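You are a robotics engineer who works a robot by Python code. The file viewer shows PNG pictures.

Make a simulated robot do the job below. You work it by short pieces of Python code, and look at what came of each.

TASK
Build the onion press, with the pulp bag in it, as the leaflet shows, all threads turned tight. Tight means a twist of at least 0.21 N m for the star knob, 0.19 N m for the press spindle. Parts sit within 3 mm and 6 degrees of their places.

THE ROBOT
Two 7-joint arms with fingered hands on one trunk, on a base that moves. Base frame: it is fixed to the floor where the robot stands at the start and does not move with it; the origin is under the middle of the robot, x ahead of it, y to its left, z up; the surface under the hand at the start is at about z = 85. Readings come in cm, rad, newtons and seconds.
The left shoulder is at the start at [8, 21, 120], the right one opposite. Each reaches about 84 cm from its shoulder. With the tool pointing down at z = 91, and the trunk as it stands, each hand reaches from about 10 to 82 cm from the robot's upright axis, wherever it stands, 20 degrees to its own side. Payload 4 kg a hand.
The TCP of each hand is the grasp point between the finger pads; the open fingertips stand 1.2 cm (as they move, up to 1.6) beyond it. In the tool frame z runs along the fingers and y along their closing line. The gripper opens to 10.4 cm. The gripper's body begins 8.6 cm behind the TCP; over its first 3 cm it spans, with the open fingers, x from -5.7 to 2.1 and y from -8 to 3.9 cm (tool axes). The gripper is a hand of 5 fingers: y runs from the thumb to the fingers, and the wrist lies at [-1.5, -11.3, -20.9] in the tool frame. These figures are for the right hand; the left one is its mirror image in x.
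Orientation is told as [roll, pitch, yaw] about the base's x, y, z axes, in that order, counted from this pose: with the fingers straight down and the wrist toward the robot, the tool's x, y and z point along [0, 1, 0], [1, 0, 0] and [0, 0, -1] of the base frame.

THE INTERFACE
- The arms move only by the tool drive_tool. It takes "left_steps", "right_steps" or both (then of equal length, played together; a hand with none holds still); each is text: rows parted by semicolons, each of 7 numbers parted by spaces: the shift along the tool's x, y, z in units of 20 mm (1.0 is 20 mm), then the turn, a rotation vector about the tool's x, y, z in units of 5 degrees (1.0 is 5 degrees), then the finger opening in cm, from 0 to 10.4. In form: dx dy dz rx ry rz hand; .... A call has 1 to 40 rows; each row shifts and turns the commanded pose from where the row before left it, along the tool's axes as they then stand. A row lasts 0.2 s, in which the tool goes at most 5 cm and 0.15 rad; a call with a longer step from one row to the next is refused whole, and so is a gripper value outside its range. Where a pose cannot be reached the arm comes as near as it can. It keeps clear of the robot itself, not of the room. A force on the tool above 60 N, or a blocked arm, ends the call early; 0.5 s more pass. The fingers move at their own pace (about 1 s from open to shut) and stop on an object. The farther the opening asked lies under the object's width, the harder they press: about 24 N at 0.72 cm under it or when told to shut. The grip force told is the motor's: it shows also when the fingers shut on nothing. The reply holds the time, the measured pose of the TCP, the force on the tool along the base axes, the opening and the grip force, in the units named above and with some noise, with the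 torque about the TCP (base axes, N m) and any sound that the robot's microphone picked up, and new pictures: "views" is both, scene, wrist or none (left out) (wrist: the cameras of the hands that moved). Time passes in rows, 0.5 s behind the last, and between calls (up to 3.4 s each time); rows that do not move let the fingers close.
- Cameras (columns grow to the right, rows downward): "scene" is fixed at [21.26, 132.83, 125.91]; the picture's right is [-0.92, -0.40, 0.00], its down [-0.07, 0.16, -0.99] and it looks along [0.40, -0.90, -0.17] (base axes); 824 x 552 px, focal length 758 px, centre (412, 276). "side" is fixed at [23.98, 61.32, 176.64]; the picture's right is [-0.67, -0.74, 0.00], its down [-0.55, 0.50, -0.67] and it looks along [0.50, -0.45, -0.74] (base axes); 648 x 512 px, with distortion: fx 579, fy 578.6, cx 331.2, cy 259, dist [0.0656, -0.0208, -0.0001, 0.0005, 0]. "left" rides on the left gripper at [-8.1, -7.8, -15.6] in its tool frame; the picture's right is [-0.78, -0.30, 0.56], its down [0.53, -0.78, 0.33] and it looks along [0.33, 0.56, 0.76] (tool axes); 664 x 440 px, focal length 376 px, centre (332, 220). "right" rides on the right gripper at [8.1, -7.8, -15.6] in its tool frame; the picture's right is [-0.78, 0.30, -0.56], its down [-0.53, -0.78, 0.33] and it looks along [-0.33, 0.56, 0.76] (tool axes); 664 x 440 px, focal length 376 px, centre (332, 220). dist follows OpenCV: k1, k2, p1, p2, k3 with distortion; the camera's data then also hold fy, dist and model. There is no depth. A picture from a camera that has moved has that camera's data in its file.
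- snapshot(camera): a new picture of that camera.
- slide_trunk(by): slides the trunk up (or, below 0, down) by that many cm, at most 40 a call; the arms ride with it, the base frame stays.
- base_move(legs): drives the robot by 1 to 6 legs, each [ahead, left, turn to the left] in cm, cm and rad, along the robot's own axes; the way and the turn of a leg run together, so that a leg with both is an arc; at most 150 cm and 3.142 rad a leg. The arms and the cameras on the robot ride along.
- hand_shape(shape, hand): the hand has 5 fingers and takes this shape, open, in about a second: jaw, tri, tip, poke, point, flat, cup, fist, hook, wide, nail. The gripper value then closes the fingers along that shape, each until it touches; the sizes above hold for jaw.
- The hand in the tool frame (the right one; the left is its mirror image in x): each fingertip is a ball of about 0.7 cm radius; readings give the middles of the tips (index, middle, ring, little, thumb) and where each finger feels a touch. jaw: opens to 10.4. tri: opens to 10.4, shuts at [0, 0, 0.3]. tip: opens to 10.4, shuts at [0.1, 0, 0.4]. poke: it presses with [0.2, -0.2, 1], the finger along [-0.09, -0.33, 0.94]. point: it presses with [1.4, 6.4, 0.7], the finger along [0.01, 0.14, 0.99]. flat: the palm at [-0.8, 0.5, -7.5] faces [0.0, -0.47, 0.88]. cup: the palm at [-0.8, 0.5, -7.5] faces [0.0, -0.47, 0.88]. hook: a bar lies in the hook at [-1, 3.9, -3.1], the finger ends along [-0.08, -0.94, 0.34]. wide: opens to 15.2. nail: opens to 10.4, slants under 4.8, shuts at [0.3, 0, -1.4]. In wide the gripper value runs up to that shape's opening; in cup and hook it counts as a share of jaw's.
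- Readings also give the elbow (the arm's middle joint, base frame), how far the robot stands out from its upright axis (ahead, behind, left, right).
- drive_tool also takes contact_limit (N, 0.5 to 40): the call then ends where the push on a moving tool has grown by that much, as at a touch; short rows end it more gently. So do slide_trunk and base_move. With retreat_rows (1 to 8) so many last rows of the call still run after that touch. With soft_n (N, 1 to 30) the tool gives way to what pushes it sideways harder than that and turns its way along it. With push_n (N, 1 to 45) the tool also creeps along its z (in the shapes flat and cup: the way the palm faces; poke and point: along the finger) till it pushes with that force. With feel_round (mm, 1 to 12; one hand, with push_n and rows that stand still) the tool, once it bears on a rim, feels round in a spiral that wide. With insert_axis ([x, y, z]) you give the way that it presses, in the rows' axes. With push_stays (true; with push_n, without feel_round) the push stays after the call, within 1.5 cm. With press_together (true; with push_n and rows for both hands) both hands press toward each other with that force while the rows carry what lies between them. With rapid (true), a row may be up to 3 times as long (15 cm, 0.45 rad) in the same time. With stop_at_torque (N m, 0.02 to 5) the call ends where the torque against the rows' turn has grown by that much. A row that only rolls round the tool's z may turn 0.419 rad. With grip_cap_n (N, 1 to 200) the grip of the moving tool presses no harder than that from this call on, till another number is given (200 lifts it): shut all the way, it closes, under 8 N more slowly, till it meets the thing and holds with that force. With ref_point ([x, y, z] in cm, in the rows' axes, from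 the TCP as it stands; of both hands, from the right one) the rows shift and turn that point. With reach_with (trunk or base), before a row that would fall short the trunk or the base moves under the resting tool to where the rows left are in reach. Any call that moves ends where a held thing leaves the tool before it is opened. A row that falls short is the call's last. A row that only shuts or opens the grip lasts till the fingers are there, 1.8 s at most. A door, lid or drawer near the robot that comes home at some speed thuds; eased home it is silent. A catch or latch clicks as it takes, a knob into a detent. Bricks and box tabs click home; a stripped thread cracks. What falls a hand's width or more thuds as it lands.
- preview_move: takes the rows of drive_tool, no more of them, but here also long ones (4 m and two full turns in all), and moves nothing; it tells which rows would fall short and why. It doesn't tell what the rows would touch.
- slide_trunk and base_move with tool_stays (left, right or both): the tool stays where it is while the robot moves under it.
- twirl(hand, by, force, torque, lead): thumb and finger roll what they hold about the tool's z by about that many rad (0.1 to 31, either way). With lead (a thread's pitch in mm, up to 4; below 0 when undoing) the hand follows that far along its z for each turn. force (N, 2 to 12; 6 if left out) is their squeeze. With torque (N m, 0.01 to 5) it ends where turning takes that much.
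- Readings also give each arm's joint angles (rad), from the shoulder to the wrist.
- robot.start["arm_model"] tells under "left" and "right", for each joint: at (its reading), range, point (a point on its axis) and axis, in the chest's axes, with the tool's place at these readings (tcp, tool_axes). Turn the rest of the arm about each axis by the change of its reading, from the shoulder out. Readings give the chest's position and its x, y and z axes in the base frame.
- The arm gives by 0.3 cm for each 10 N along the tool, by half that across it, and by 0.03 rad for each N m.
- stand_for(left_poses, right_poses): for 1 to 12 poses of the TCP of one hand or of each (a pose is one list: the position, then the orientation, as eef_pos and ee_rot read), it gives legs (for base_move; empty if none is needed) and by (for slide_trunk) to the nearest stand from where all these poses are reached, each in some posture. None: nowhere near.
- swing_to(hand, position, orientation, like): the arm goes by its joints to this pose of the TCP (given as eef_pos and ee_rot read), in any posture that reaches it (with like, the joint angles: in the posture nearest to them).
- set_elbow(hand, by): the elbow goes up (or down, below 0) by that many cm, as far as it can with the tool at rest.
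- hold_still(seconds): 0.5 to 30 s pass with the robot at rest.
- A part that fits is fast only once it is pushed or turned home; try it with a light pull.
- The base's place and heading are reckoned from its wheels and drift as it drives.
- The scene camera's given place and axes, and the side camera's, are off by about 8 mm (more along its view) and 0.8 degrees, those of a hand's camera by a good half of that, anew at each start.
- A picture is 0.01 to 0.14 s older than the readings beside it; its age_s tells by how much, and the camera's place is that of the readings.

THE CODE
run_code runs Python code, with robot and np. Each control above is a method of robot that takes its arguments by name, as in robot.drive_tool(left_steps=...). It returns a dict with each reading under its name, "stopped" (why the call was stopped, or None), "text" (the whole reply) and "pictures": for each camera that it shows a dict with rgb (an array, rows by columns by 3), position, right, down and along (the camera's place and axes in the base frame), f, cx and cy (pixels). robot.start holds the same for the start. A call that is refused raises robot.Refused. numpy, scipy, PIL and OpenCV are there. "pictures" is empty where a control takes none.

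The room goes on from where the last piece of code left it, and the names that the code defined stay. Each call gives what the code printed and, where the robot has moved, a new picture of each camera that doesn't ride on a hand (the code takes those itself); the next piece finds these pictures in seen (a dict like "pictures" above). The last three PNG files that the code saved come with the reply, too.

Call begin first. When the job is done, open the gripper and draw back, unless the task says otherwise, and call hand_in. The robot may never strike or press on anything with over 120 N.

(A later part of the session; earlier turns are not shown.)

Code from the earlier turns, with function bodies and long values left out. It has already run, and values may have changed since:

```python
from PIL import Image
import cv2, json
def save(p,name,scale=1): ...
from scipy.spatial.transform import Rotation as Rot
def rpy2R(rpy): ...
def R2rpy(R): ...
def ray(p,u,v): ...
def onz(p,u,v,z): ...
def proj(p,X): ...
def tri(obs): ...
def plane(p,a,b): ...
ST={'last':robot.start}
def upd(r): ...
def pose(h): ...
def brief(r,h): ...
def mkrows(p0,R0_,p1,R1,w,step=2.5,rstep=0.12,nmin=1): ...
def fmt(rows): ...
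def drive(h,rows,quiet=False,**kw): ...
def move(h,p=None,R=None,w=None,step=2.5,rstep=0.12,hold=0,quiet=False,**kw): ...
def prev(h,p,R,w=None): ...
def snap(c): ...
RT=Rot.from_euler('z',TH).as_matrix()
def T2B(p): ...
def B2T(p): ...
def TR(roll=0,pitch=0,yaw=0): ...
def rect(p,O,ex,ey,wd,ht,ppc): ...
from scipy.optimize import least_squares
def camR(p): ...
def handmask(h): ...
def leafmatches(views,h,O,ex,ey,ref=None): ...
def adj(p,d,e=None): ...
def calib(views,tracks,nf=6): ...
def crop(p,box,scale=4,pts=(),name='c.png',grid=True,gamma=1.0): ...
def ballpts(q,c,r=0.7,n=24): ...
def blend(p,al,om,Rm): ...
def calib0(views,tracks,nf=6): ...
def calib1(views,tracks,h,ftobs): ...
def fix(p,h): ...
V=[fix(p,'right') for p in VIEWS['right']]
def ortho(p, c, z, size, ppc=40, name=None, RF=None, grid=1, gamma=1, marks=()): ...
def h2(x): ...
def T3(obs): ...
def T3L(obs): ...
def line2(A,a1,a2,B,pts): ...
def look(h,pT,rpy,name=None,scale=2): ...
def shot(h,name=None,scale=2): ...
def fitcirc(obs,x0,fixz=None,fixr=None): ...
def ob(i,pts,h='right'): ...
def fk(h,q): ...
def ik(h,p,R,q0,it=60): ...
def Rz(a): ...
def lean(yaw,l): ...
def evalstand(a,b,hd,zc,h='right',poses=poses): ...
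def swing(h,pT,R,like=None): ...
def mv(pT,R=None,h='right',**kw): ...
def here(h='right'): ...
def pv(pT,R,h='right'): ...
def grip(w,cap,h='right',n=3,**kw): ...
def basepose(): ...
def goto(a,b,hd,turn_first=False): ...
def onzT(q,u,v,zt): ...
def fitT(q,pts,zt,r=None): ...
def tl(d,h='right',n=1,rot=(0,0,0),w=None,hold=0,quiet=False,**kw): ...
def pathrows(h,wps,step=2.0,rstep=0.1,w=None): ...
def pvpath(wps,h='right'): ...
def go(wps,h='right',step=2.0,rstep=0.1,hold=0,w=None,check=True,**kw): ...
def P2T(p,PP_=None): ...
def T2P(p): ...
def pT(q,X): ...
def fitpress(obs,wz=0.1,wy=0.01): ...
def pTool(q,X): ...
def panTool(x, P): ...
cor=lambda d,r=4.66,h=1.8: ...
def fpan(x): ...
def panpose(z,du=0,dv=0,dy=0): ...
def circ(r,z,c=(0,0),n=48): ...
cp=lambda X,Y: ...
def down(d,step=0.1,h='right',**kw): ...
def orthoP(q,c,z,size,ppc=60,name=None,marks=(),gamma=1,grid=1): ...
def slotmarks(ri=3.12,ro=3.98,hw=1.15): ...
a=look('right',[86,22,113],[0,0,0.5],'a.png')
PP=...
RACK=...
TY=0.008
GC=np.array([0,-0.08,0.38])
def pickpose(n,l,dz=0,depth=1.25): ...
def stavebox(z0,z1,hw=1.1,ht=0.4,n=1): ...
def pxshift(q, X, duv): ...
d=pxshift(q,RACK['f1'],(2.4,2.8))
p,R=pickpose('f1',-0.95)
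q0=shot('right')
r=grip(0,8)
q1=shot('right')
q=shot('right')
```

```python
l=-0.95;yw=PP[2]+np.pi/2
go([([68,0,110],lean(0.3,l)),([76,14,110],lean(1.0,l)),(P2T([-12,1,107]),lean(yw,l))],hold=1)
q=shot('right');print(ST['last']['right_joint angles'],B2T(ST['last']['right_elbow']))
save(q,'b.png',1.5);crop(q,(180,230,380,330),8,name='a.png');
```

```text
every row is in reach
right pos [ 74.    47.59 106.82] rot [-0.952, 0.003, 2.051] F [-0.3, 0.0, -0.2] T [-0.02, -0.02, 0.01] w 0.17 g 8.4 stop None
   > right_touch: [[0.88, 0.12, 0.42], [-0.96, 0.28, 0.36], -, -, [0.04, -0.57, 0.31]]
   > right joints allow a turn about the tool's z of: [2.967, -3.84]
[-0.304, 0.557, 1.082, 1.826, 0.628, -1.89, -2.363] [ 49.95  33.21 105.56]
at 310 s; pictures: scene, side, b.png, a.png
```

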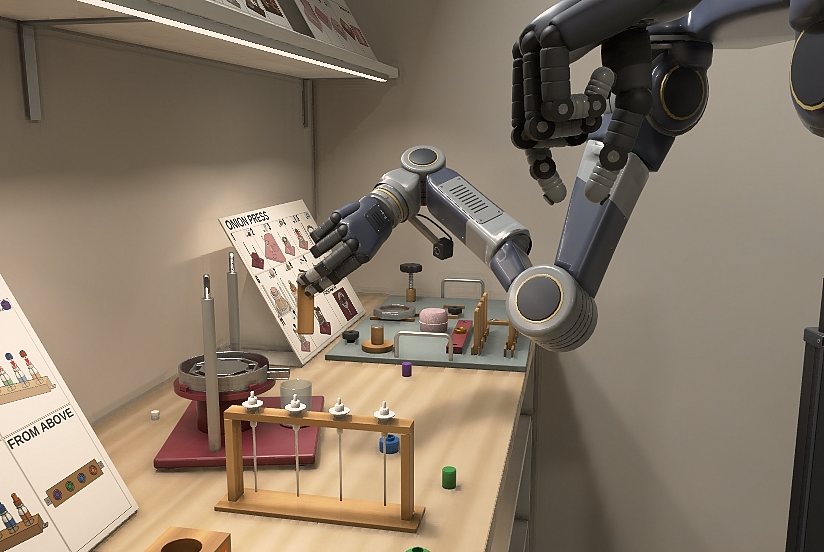

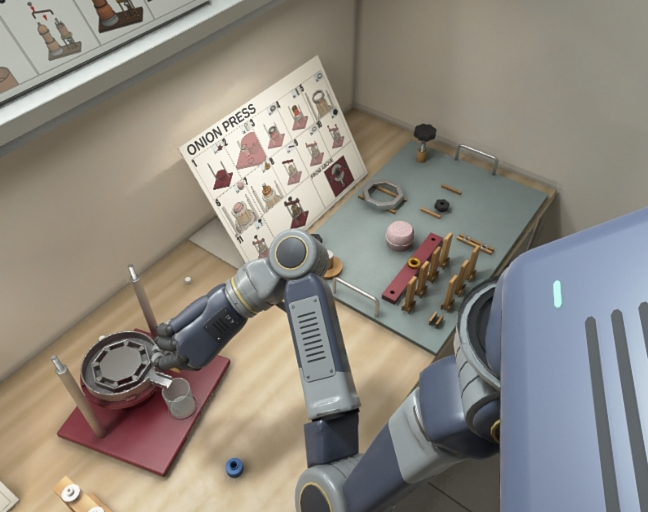

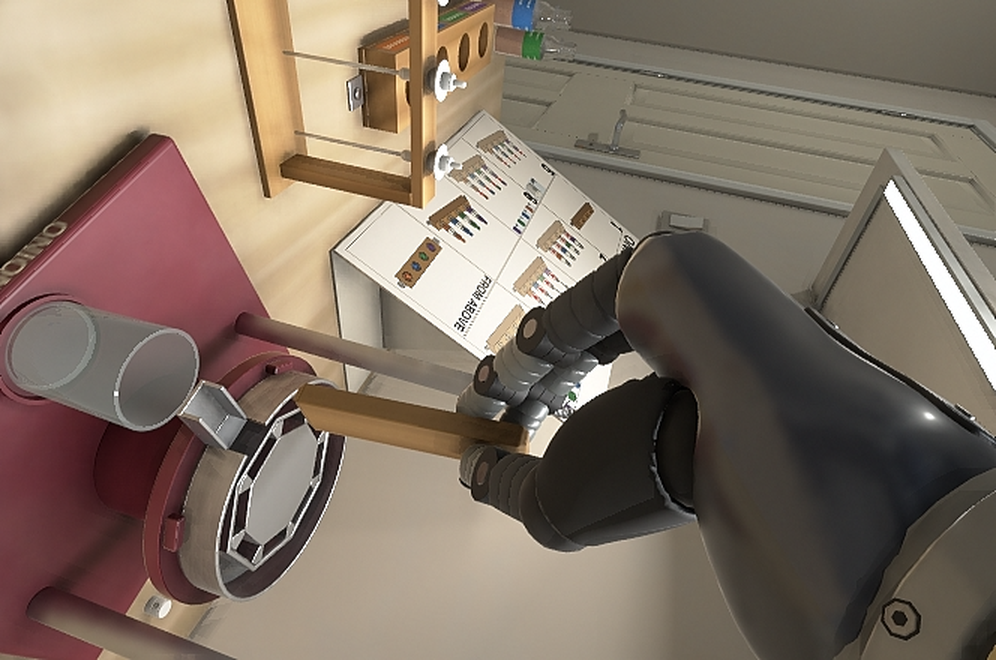

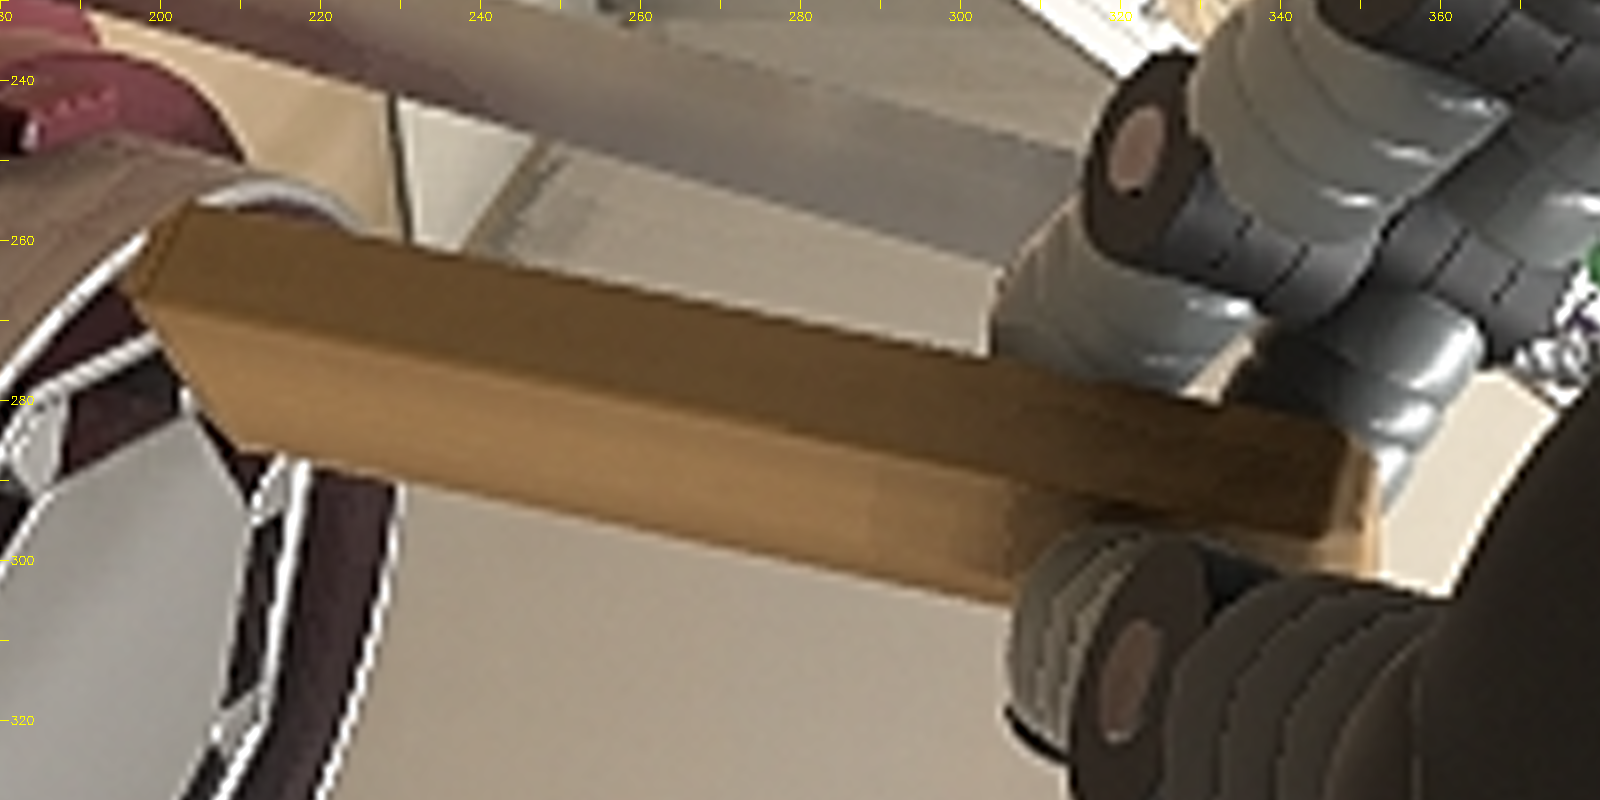

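```python
SL=8.4;CH=0.15
def stv(x,l,P):  # stave points -> tool frame; x = grip point offset(3), rotvec(3) in stave axes
    Rn=lean(0,l).T@Rot.from_rotvec(x[3:6]).as_matrix()
    return (Rn@(np.atleast_2d(P)-[0,0,SL-1.25]-x[:3]).T).T+[0,-0.19,0.38]
def sc(sa,sb,top): return [0.4*sa,1.1*sb,SL-CH if top else CH]
def fitstave(q,l,pts,lines=(),x0=np.zeros(6)):
    def f(x):
        e=[(pTool(q,stv(x,l,P))[0]-uv)/0.5 for P,uv in pts]
        for (sa,sb),uv in lines:
            A,B=pTool(q,stv(x,l,[sc(sa,sb,0),sc(sa,sb,1)]));d=(B-A)/np.linalg.norm(B-A);e.append([((uv-A)@[-d[1],d[0]])/0.5])
        return np.r_[np.concatenate(e),x[:3]/[0.05,0.12,0.15],x[3:]/[0.04,0.08,0.04]]
    s=least_squares(f,x0,x_scale=[1,1,1,.1,.1,.1]);print(s.x.round(3).tolist(),(s.fun[:-6]*.5).round(1));return s.x
cp=lambda X,Y:np.array([180+X/8,230+Y/8])
xs=fitstave(q,l,[(sc(-1,1,1),cp(1325,538)),(sc(1,1,1),cp(1345,428)),(sc(1,1,0),cp(200,203)),(sc(-1,1,0),cp(150,300)),(sc(-1,-1,0),cp(240,450))],[((-1,-1),cp(1000,604))])
r=upd(robot.set_elbow(hand='right',by=8));print(r['right_joint angles'],B2T(r['right_elbow']))
def slotpose(k,yrel,l,x,zb,du=0,dv=0):
    # tool pose that puts the stave upright with its bottom centre at height zb over slot k
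    Rs=Rz(PP[2]+yrel);Rn=lean(0,l).T@Rot.from_rotvec(x[3:6]).as_matrix();R=Rs@Rn.T
    c=Rz(k*np.pi/4)@[3.58,0,0]+[du,dv,zb];return P2T(c)-R@stv(x,l,[0,0,0])[0],R
go([slotpose(2,np.pi/2,l,xs,97.5,-8,-1),slotpose(2,np.pi/2,l,xs,96.5,-2,-0.5),slotpose(2,np.pi/2,l,xs,95.6,0,0)],step=0.8,contact_limit=3,hold=1)
q=shot('right');print(ST['last']['right_joint angles'],B2T(ST['last']['right_elbow']))
def slotpts(z=94.95):
    return np.array([Rz(k*np.pi/4)@[r,s*1.15,z] for k in range(8) for r in (3.13,4.03) for s in (-1,1)]+[Rz((k+.5)*np.pi/4)@[4.68,0,z] for k in range(8)])
def overlay(q,l,x,name='a.png',half=(70,60),scale=8):
    c=pTool(q,stv(x,l,[0,0,0]))[0]
    im=crop(q,(c[0]-half[0],c[1]-half[1],c[0]+half[0],c[1]+half[1]),scale,pT(q,P2T(slotpts())),None)
    x0,y0=int(c[0]-half[0]),int(c[1]-half[1])
    for u,v in pTool(q,stv(x,l,[sc(sa,sb,t) for sa in(-1,1) for sb in(-1,1) for t in (0,1)])): cv2.circle(im,(int(round((u-x0)*scale)),int(round((v-y0)*scale))),2,(255,0,0),-1)
    Image.fromarray(im).save(name);print('origin',x0,y0)
overlay(q,l,xs,half=(70,90),scale=7)
p=snap('scene');crop(p,(170,270,330,410),7,name='b.png');
```

```text
[0.001, 0.239, -0.075, -0.046, 0.066, -0.005] [-0.2  0.1  0.6 -0.3 -0.4 -0.3 -0.5  0.1  0.6 -0.1 -0.5]
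[-0.442, 0.803, 1.393, 1.826, 0.337, -2.011, -2.613] [ 53.12  39.04 109.91]
every row is in reach
right pos [ 83.16  55.21 102.93] rot [-0.901, -0.062, 2.057] F [0.7, 0.0, -0.5] T [-0.02, 0.01, 0.0] w 0.21 g 7.8 stop None
   > right_touch: [[0.9, 0.1, 0.37], [-0.96, 0.26, 0.44], -, -, [-0.03, -0.58, 0.27]]
   > right joints allow a turn about the tool's z of: [3.316, -3.665]
[-0.278, 0.834, 1.121, 1.33, 0.365, -1.648, -2.515] [ 55.88  36.61 110.35]
origin 135 180
at 317 s; pictures: scene, side, a.png, b.png
```

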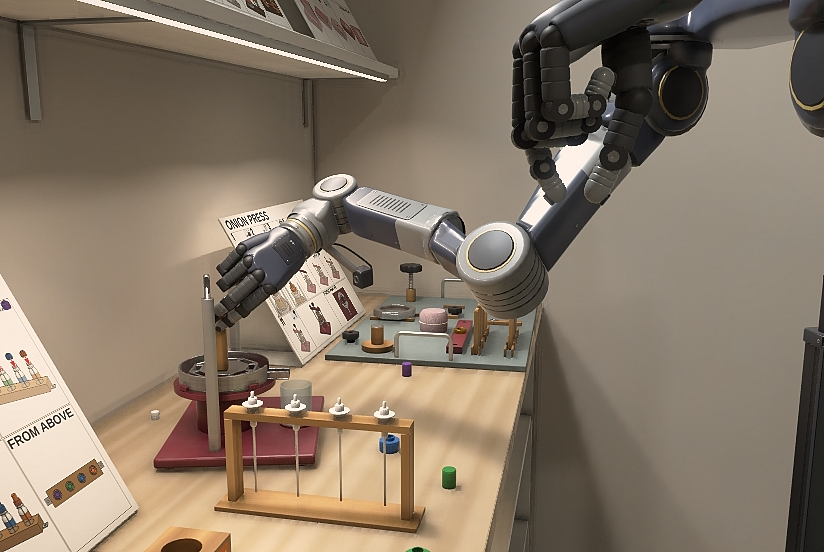

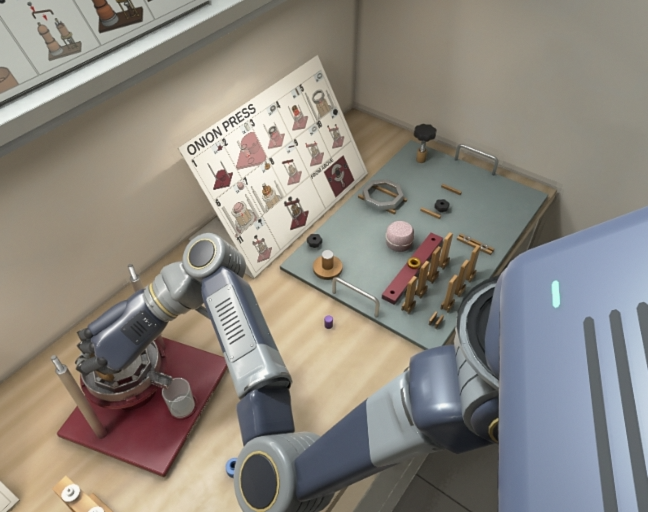

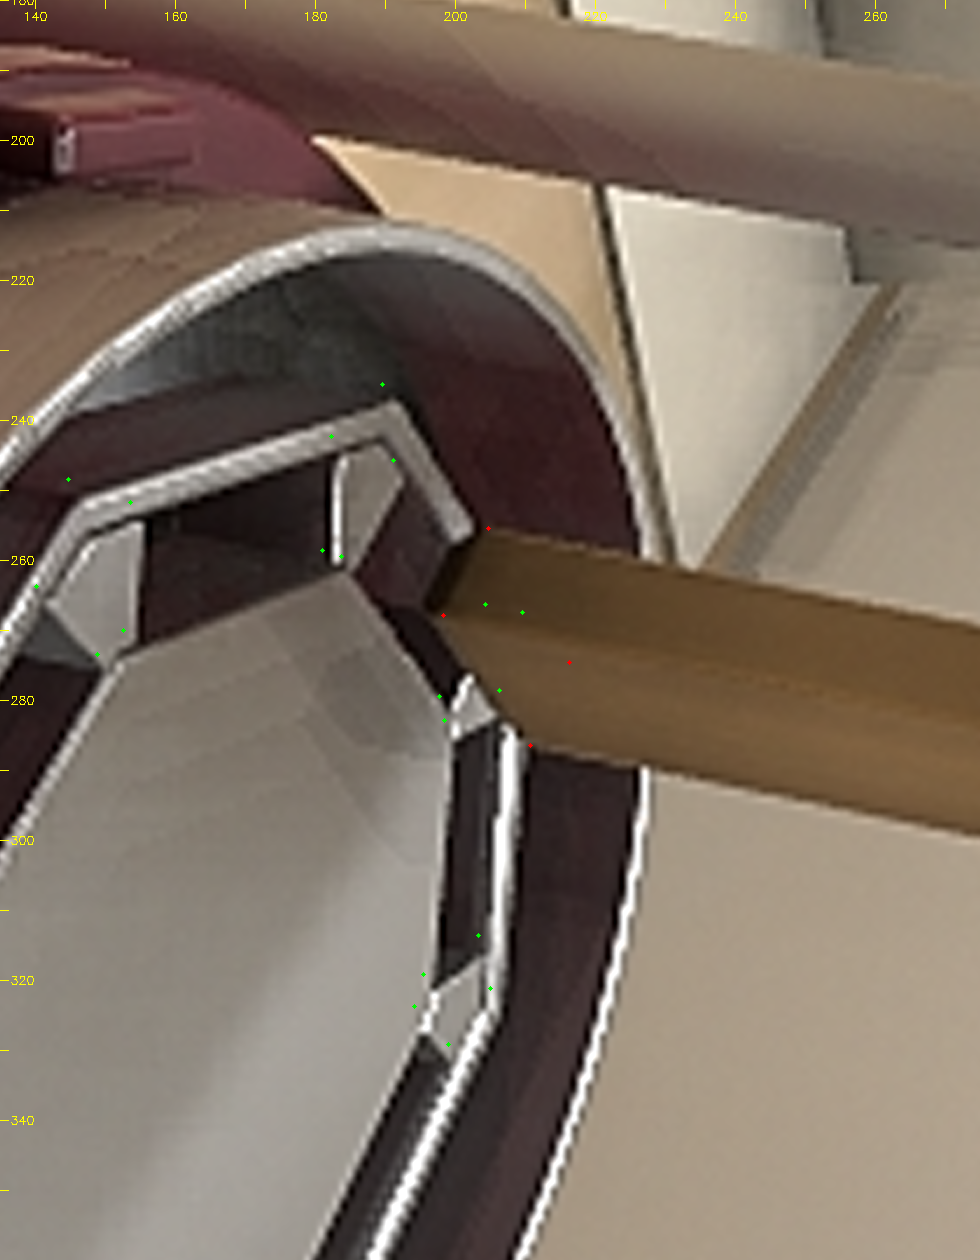

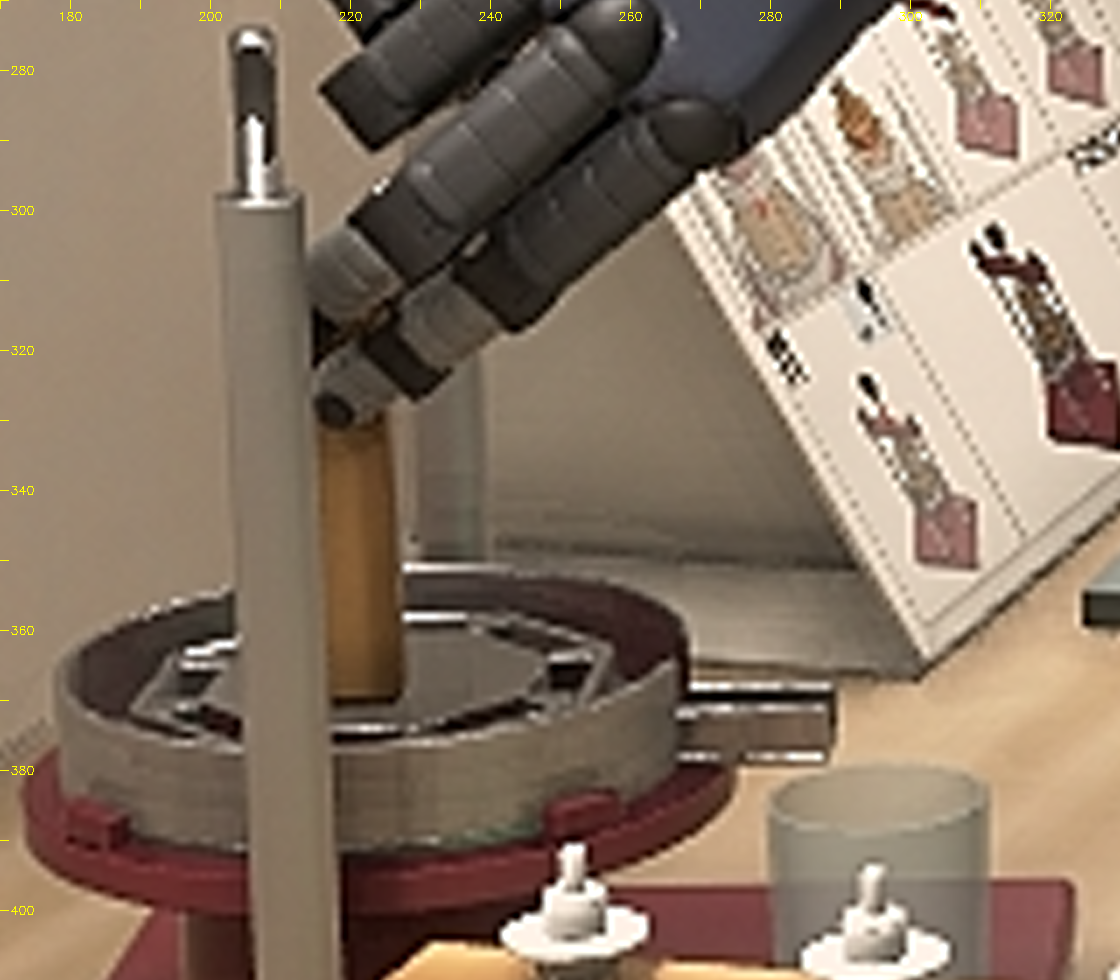

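```python
def jac(q,Xp):
    u0=pT(q,P2T(Xp))[0];return np.array([(pT(q,P2T(np.array(Xp)+0.1*e))[0]-u0)/0.1 for e in np.eye(3)]).T
def solveshift(q,Xp,duv,sig=(0.12,0.12,0.12)):
    J=jac(q,Xp);S=np.diag(np.square(sig));return S@J.T@np.linalg.solve(J@S@J.T+0.01*np.eye(2),duv)
print(jac(q,[0,3.58,94.95]))
d=solveshift(q,[0,3.58,94.95],(1.45,2.6),(0.06,0.12,0.12));print(d)
def foot(l,x,q=None):
    p,R=here();return T2P(p+R@stv(x,l,[0,0,0])[0])
print(foot(l,xs))
def shiftP(dP,h='right',**kw):
    p,R=pose(h);return tl(R.T@RT@Rz(PP[2])@np.array(dP,float),h,**kw)
e=np.array([0,3.58,0])+d-foot(l,xs);e[2]=-0.3;shiftP(e,hold=1,quiet=True);print(foot(l,xs))
down(2.3,contact_limit=2.5);print(foot(l,xs))
q=shot('right');overlay(q,l,xs,half=(70,70),scale=6)
```

```text
[[  5.89   7.77  15.84]
 [  8.79 -14.83   3.22]]
[ 0.04 -0.12  0.14]
[ 0.15  3.31 95.71]
[-0.16  3.5  95.27]
right pos [ 82.83  55.2  102.2 ] rot [-0.901, -0.062, 2.057] F [-0.8, 0.7, 2.1] T [0.01, 0.02, -0.02] w 0.21 g 8.5 stop stopped in row 6 (right hand): the force on the tool changed by as much as was asked; the commanded pose now lies on the row's line, as far along as the tool got
   > right_touch: [[0.97, 0.2, 0.38], [-0.96, 0.21, 0.27], -, -, [-0.01, -0.59, 0.27]]
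   > right joints allow a turn about the tool's z of: [3.491, -3.84]
   > stopped in row 6 (right hand): the force on the tool changed by as much as was asked; the commanded pose now lies on the row's line, as far along as the tool got
[-0.13  3.46 94.96]
origin 135 200
at 320 s; pictures: scene, side, a.png
```

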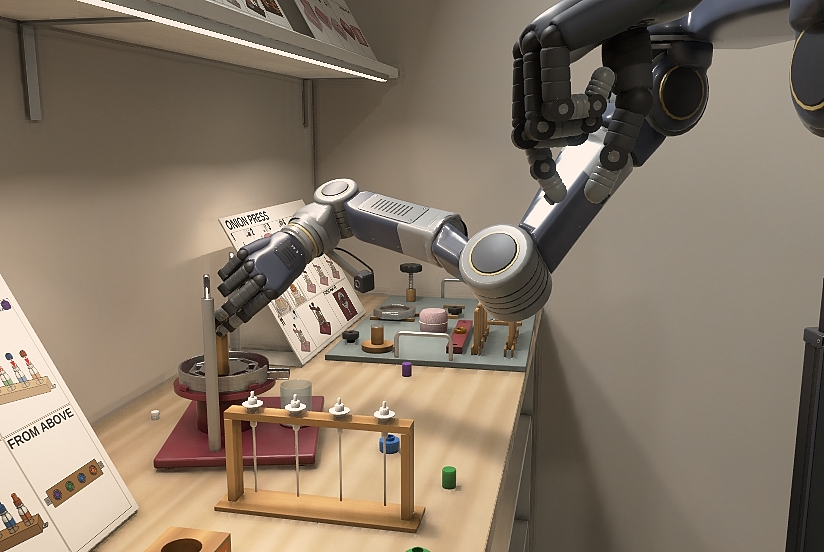

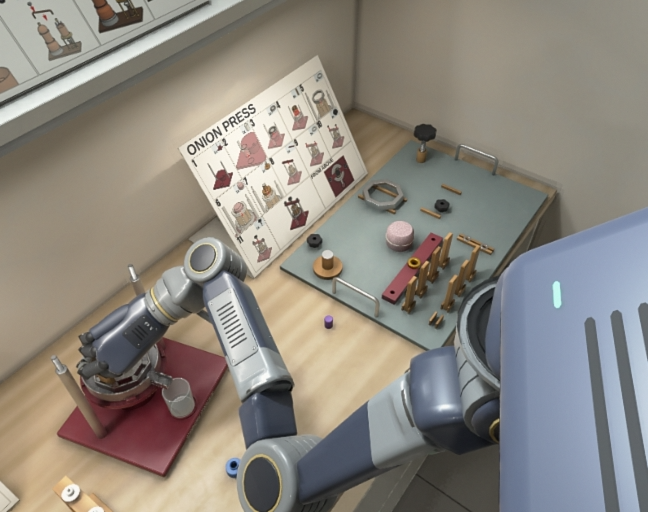

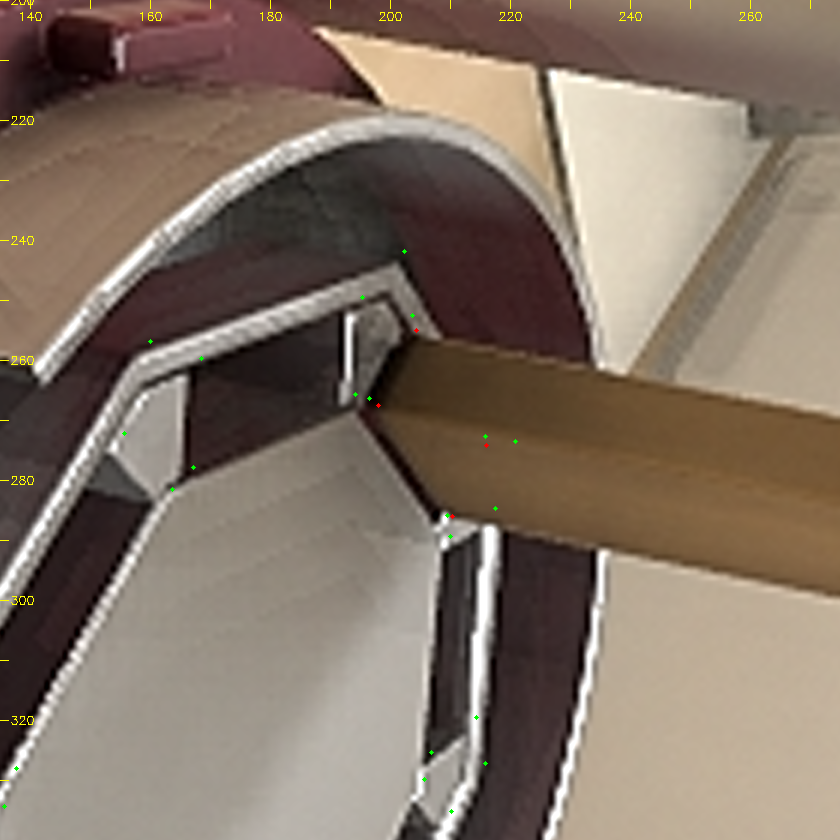

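```python
def FP(n=2):
    r=upd(robot.hold_still(seconds=n));return Rz(-PP[2])@RT.T@np.array(r['right_mean force'])
print(FP())
down(0.2,step=0.05,quiet=True);print(FP(),foot(l,xs))
q=shot('right');overlay(q,l,xs,half=(50,50),scale=8)
```

```text
[ 0.2  -0.06  2.41]
[0.35 0.05 4.32] [ 0.03  3.27 95.06]
origin 155 221
at 326 s; pictures: scene, side, a.png
```

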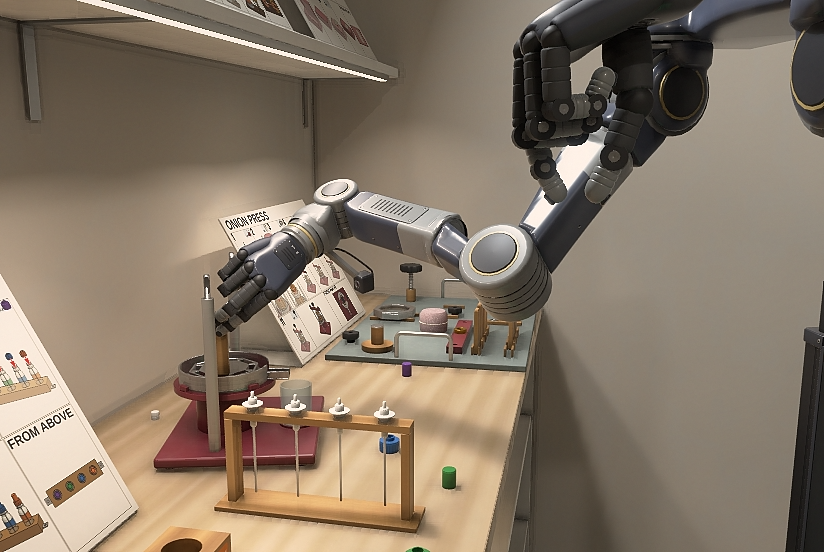

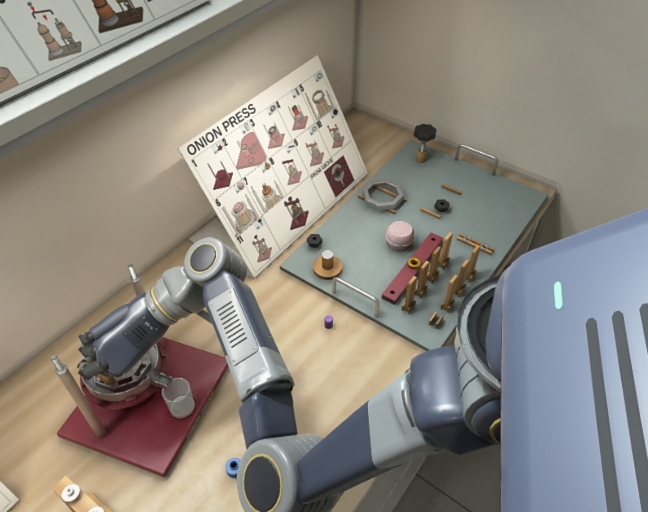

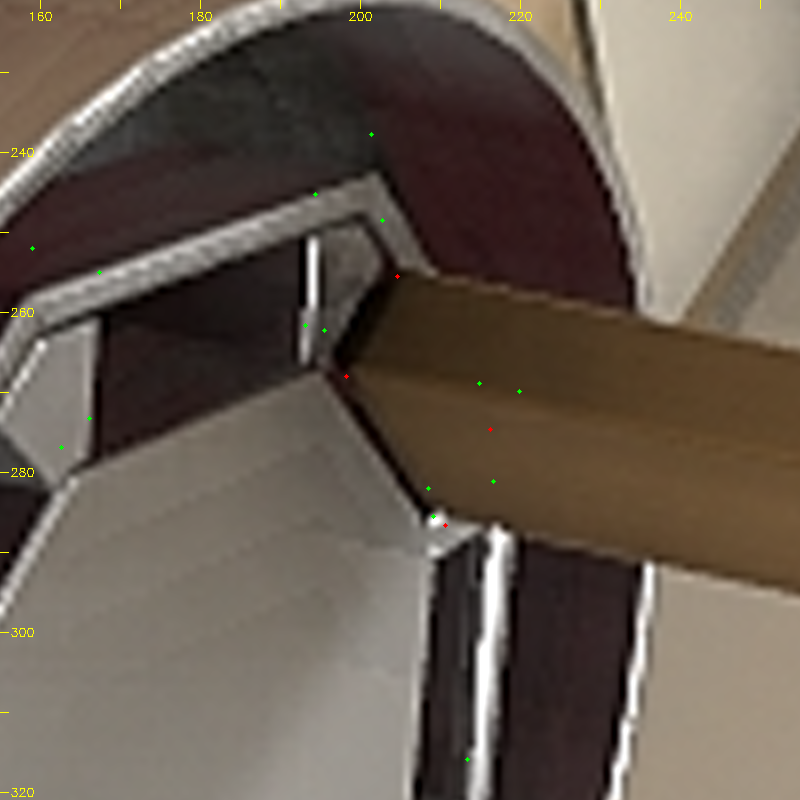

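```python
down(-0.45,quiet=True)
shiftP([0.14,0.07,0],hold=1,quiet=True)
q=shot('right');overlay(q,l,xs,'b.png',half=(40,40),scale=8)
down(2.3,contact_limit=2.5);print(foot(l,xs))
q=shot('right');overlay(q,l,xs,half=(40,40),scale=8)
```

```text
origin 165 230
right pos [ 82.96  55.31 100.97] rot [-0.901, -0.062, 2.057] F [0.7, -0.2, 1.6] T [0.02, 0.0, 0.01] w 0.23 g 8.0 stop stopped in row 19 (right hand): the force on the tool changed by as much as was asked; the commanded pose now lies on the row's line, as far along as the tool got
   > right_touch: [[0.89, 0.25, 0.53], [-0.83, 0.24, 0.3], -, -, [0.02, -0.65, 0.26]]
   > right joints allow a turn about the tool's z of: [3.491, -3.84]
   > stopped in row 19 (right hand): the force on the tool changed by as much as was asked; the commanded pose now lies on the row's line, as far along as the tool got
[ 0.03  3.49 93.73]
origin 165 230
at 333 s; pictures: scene, side, b.png, a.png
```

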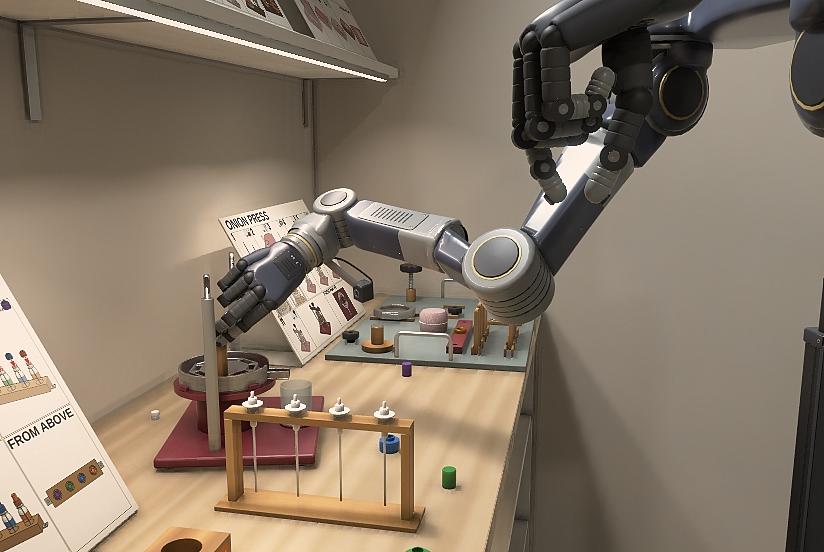

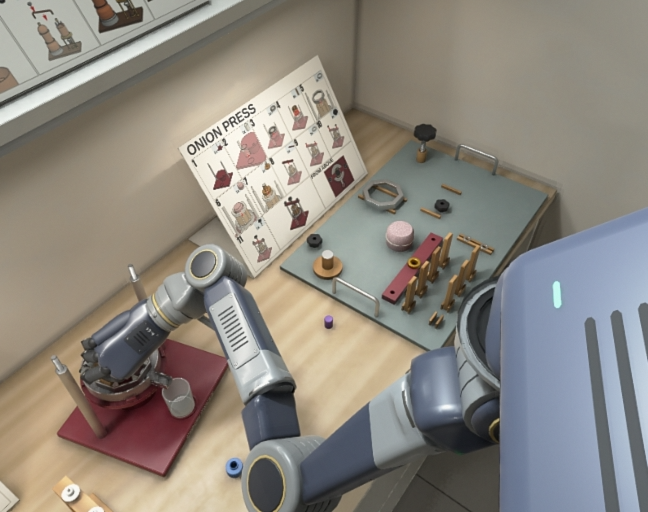

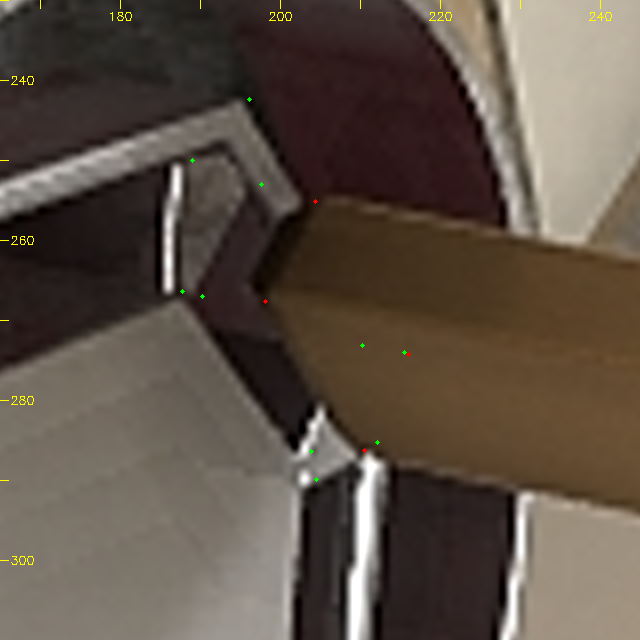

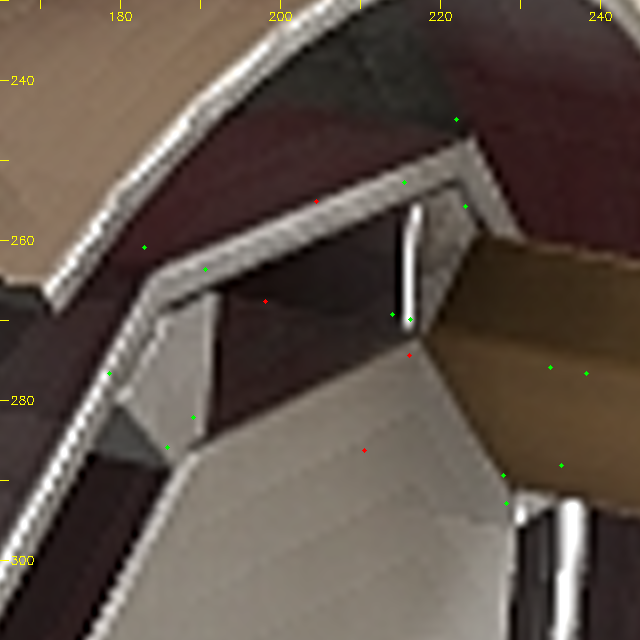

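```python
def release(up=3,back=12,w=1.9):
    tl([0,0,0],w=w,hold=2,quiet=True)
    p,R=here();uP=Rz(PP[2])@[1,0,0]
    r=go([(p+[0,0,up],R)],step=0.6,contact_limit=3,quiet=True,check=False)
    if not r['stopped']: r=go([(p+[0,0,up+4]-uP*back,R)],step=1.2,quiet=True)
    return r
release()
q=shot('right','a.png',1.5)
l=-0.6
go([([76,14,110],lean(1.0,l)),([68,0,108],lean(0.3,l)),pickpose('b1',l,9),pickpose('b1',l,3)],w=2.6,hold=1)
q=shot('right');print(ST['last']['right_joint angles'],B2T(ST['last']['right_elbow']))
def rackview(q,n,name='b.png',d=0):
    c=pT(q,RACK[n])[0];crop(q,(c[0]-110,c[1]-70,c[0]+60,c[1]+50),6,pT(q,RACK[n]+d+stavebox(-0.15,-7.3)),name=name);print('origin',int(c[0]-110),int(c[1]-70))
rackview(q,'b1')
```

```text
every row is in reach
every row is in reach
right pos [65.52  4.08 96.31] rot [-0.597, 0.0, 0.212] F [0.1, 0.0, -0.7] T [0.04, -0.01, 0.03] w 2.52 g 0.1 stop None
   > right joints allow a turn about the tool's z of: [4.712, -1.92]
[0.03, 0.25, 1.412, 1.906, 0.206, -1.22, -1.445] [ 44.79  27.12 102.26]
origin 192 218
at 347 s; pictures: scene, side, a.png, b.png
```

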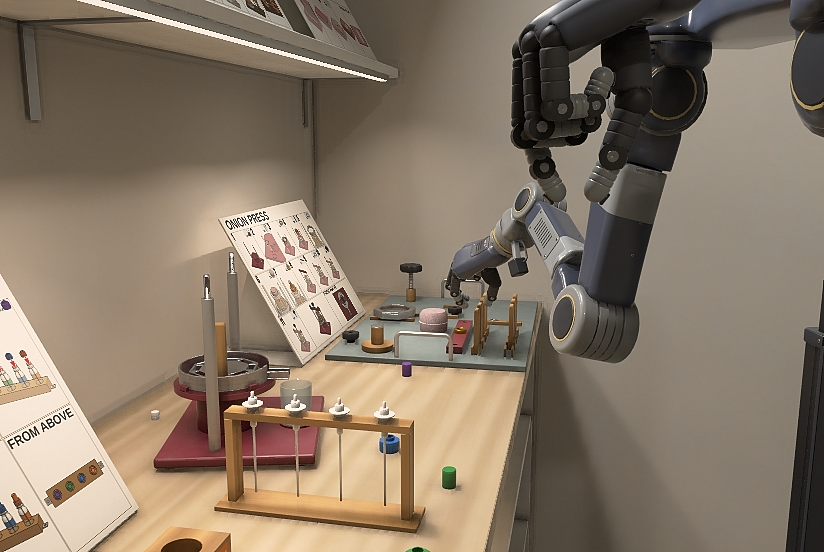

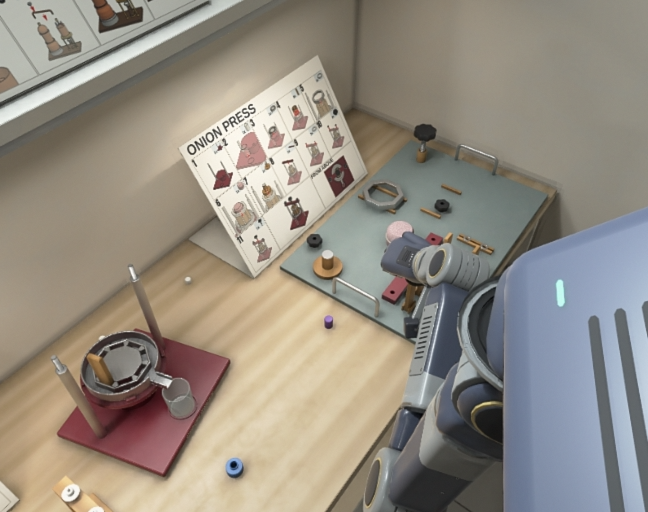

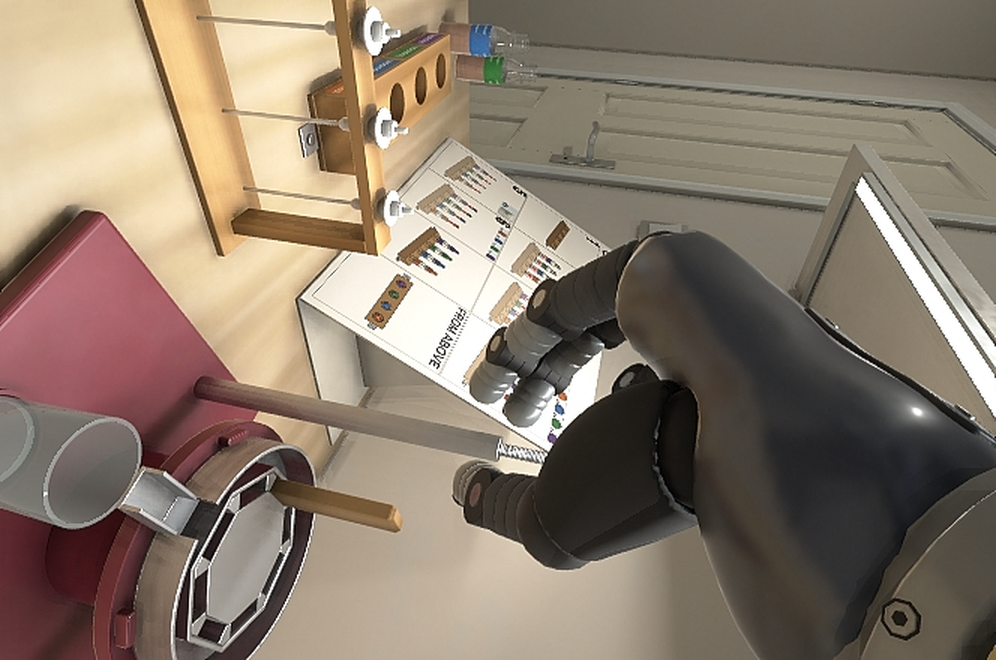

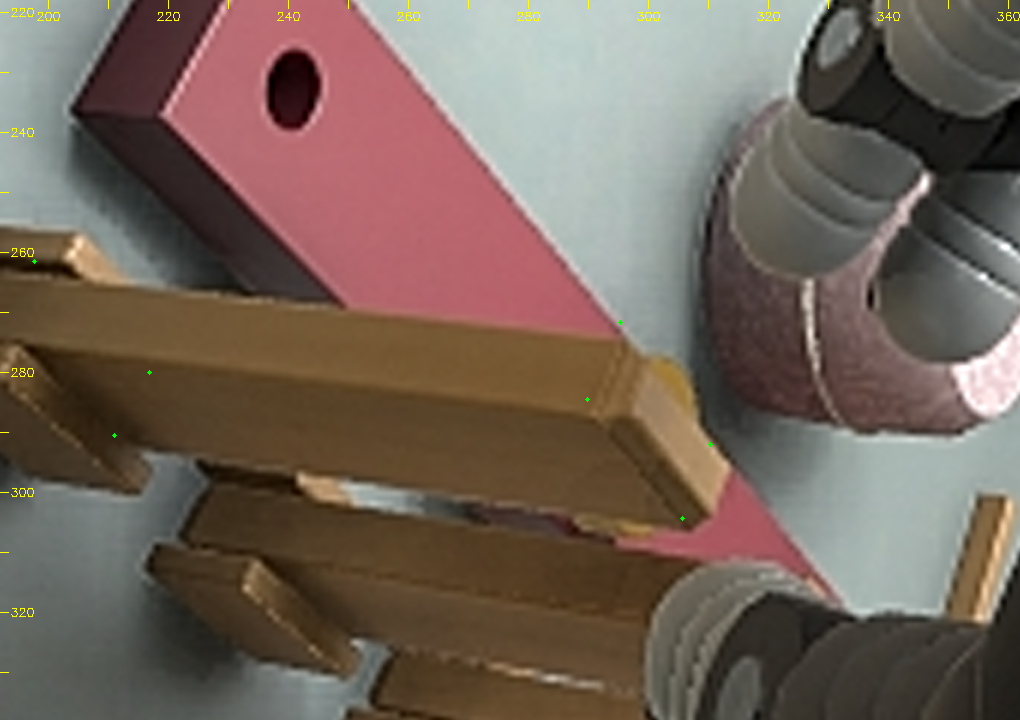

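```python
def pick(n,l,duv):
    d=pxshift(V[-1],RACK[n],duv);p,R=pickpose(n,l)
    r=go([(p+d,R)],step=0.4,contact_limit=3,hold=1,quiet=True,check=False)
    if r['stopped']: raise RuntimeError('touch')
    r=grip(0,8);down(-2.0,step=0.4,quiet=True);return down(-10,step=1.5)
def elbow(zmin=112,h='right'):
    z=ST['last'][h+'_elbow'][2]
    if z<zmin: upd(robot.set_elbow(hand=h,by=float(zmin-z)))
    print('joints',ST['last'][h+'_joint angles'],'elbow',B2T(ST['last'][h+'_elbow']))
def carry(yrel,l,v=0):
    yw=PP[2]+yrel
    go([([68,0,110],lean(yw*0.2,l)),([76,14,111],lean(yw*0.6,l)),(P2T([-13,v,111]),lean(yw,l))],hold=1)
    elbow(114)
    q=shot('right');crop(q,(210,250,370,340),10,pTool(q,stv(np.zeros(6),l,[sc(sa,sb,t) for sa in(-1,1) for sb in(-1,1) for t in (0,1)])),name='a.png',gamma=0.8);return q
pick('b1',l,(1.0,2.8));elbow(110)
q=carry(np.pi/2,l,-1)
```

```text
right pos [65.54  3.79 93.63] rot [-0.597, 0.002, 0.213] F [-0.1, 0.6, 0.0] T [0.01, -0.03, -0.01] w 0.54 g 7.7 stop None
   > right_touch: [[0.86, 0.42, 0.34], [-0.88, 0.35, 0.26], -, -, [0.06, -0.51, 0.36]]
   > right joints allow a turn about the tool's z of: [5.411, -2.094]
right pos [ 65.43   3.8  105.58] rot [-0.597, 0.002, 0.212] F [-0.3, 0.3, -1.1] T [-0.01, 0.01, 0.0] w 0.53 g 7.7 stop None
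   > right_touch: [[0.89, 0.34, 0.41], [-0.93, 0.37, 0.3], -, -, [0.03, -0.53, 0.3]]
   > right joints allow a turn about the tool's z of: [3.142, -0.698]
joints [0.229, 0.787, 1.405, 2.046, -0.141, -1.553, -1.794] elbow [ 59.41  26.71 109.77]
every row is in reach
right pos [ 73.9   45.39 110.99] rot [-0.6, 0.003, 2.047] F [0.4, -0.4, -0.6] T [-0.01, -0.02, -0.04] w 0.48 g 8.1 stop None
   > right_touch: [[0.78, 0.27, 0.37], [-0.95, 0.24, 0.32], -, -, [0.03, -0.5, 0.28]]
   > right joints allow a turn about the tool's z of: [1.396, 0.0]
joints [-0.342, 1.56, 1.649, 1.702, -0.855, -2.011, -2.979] elbow [ 61.48  42.19 131.47]
at 360 s; pictures: scene, side, a.png
```

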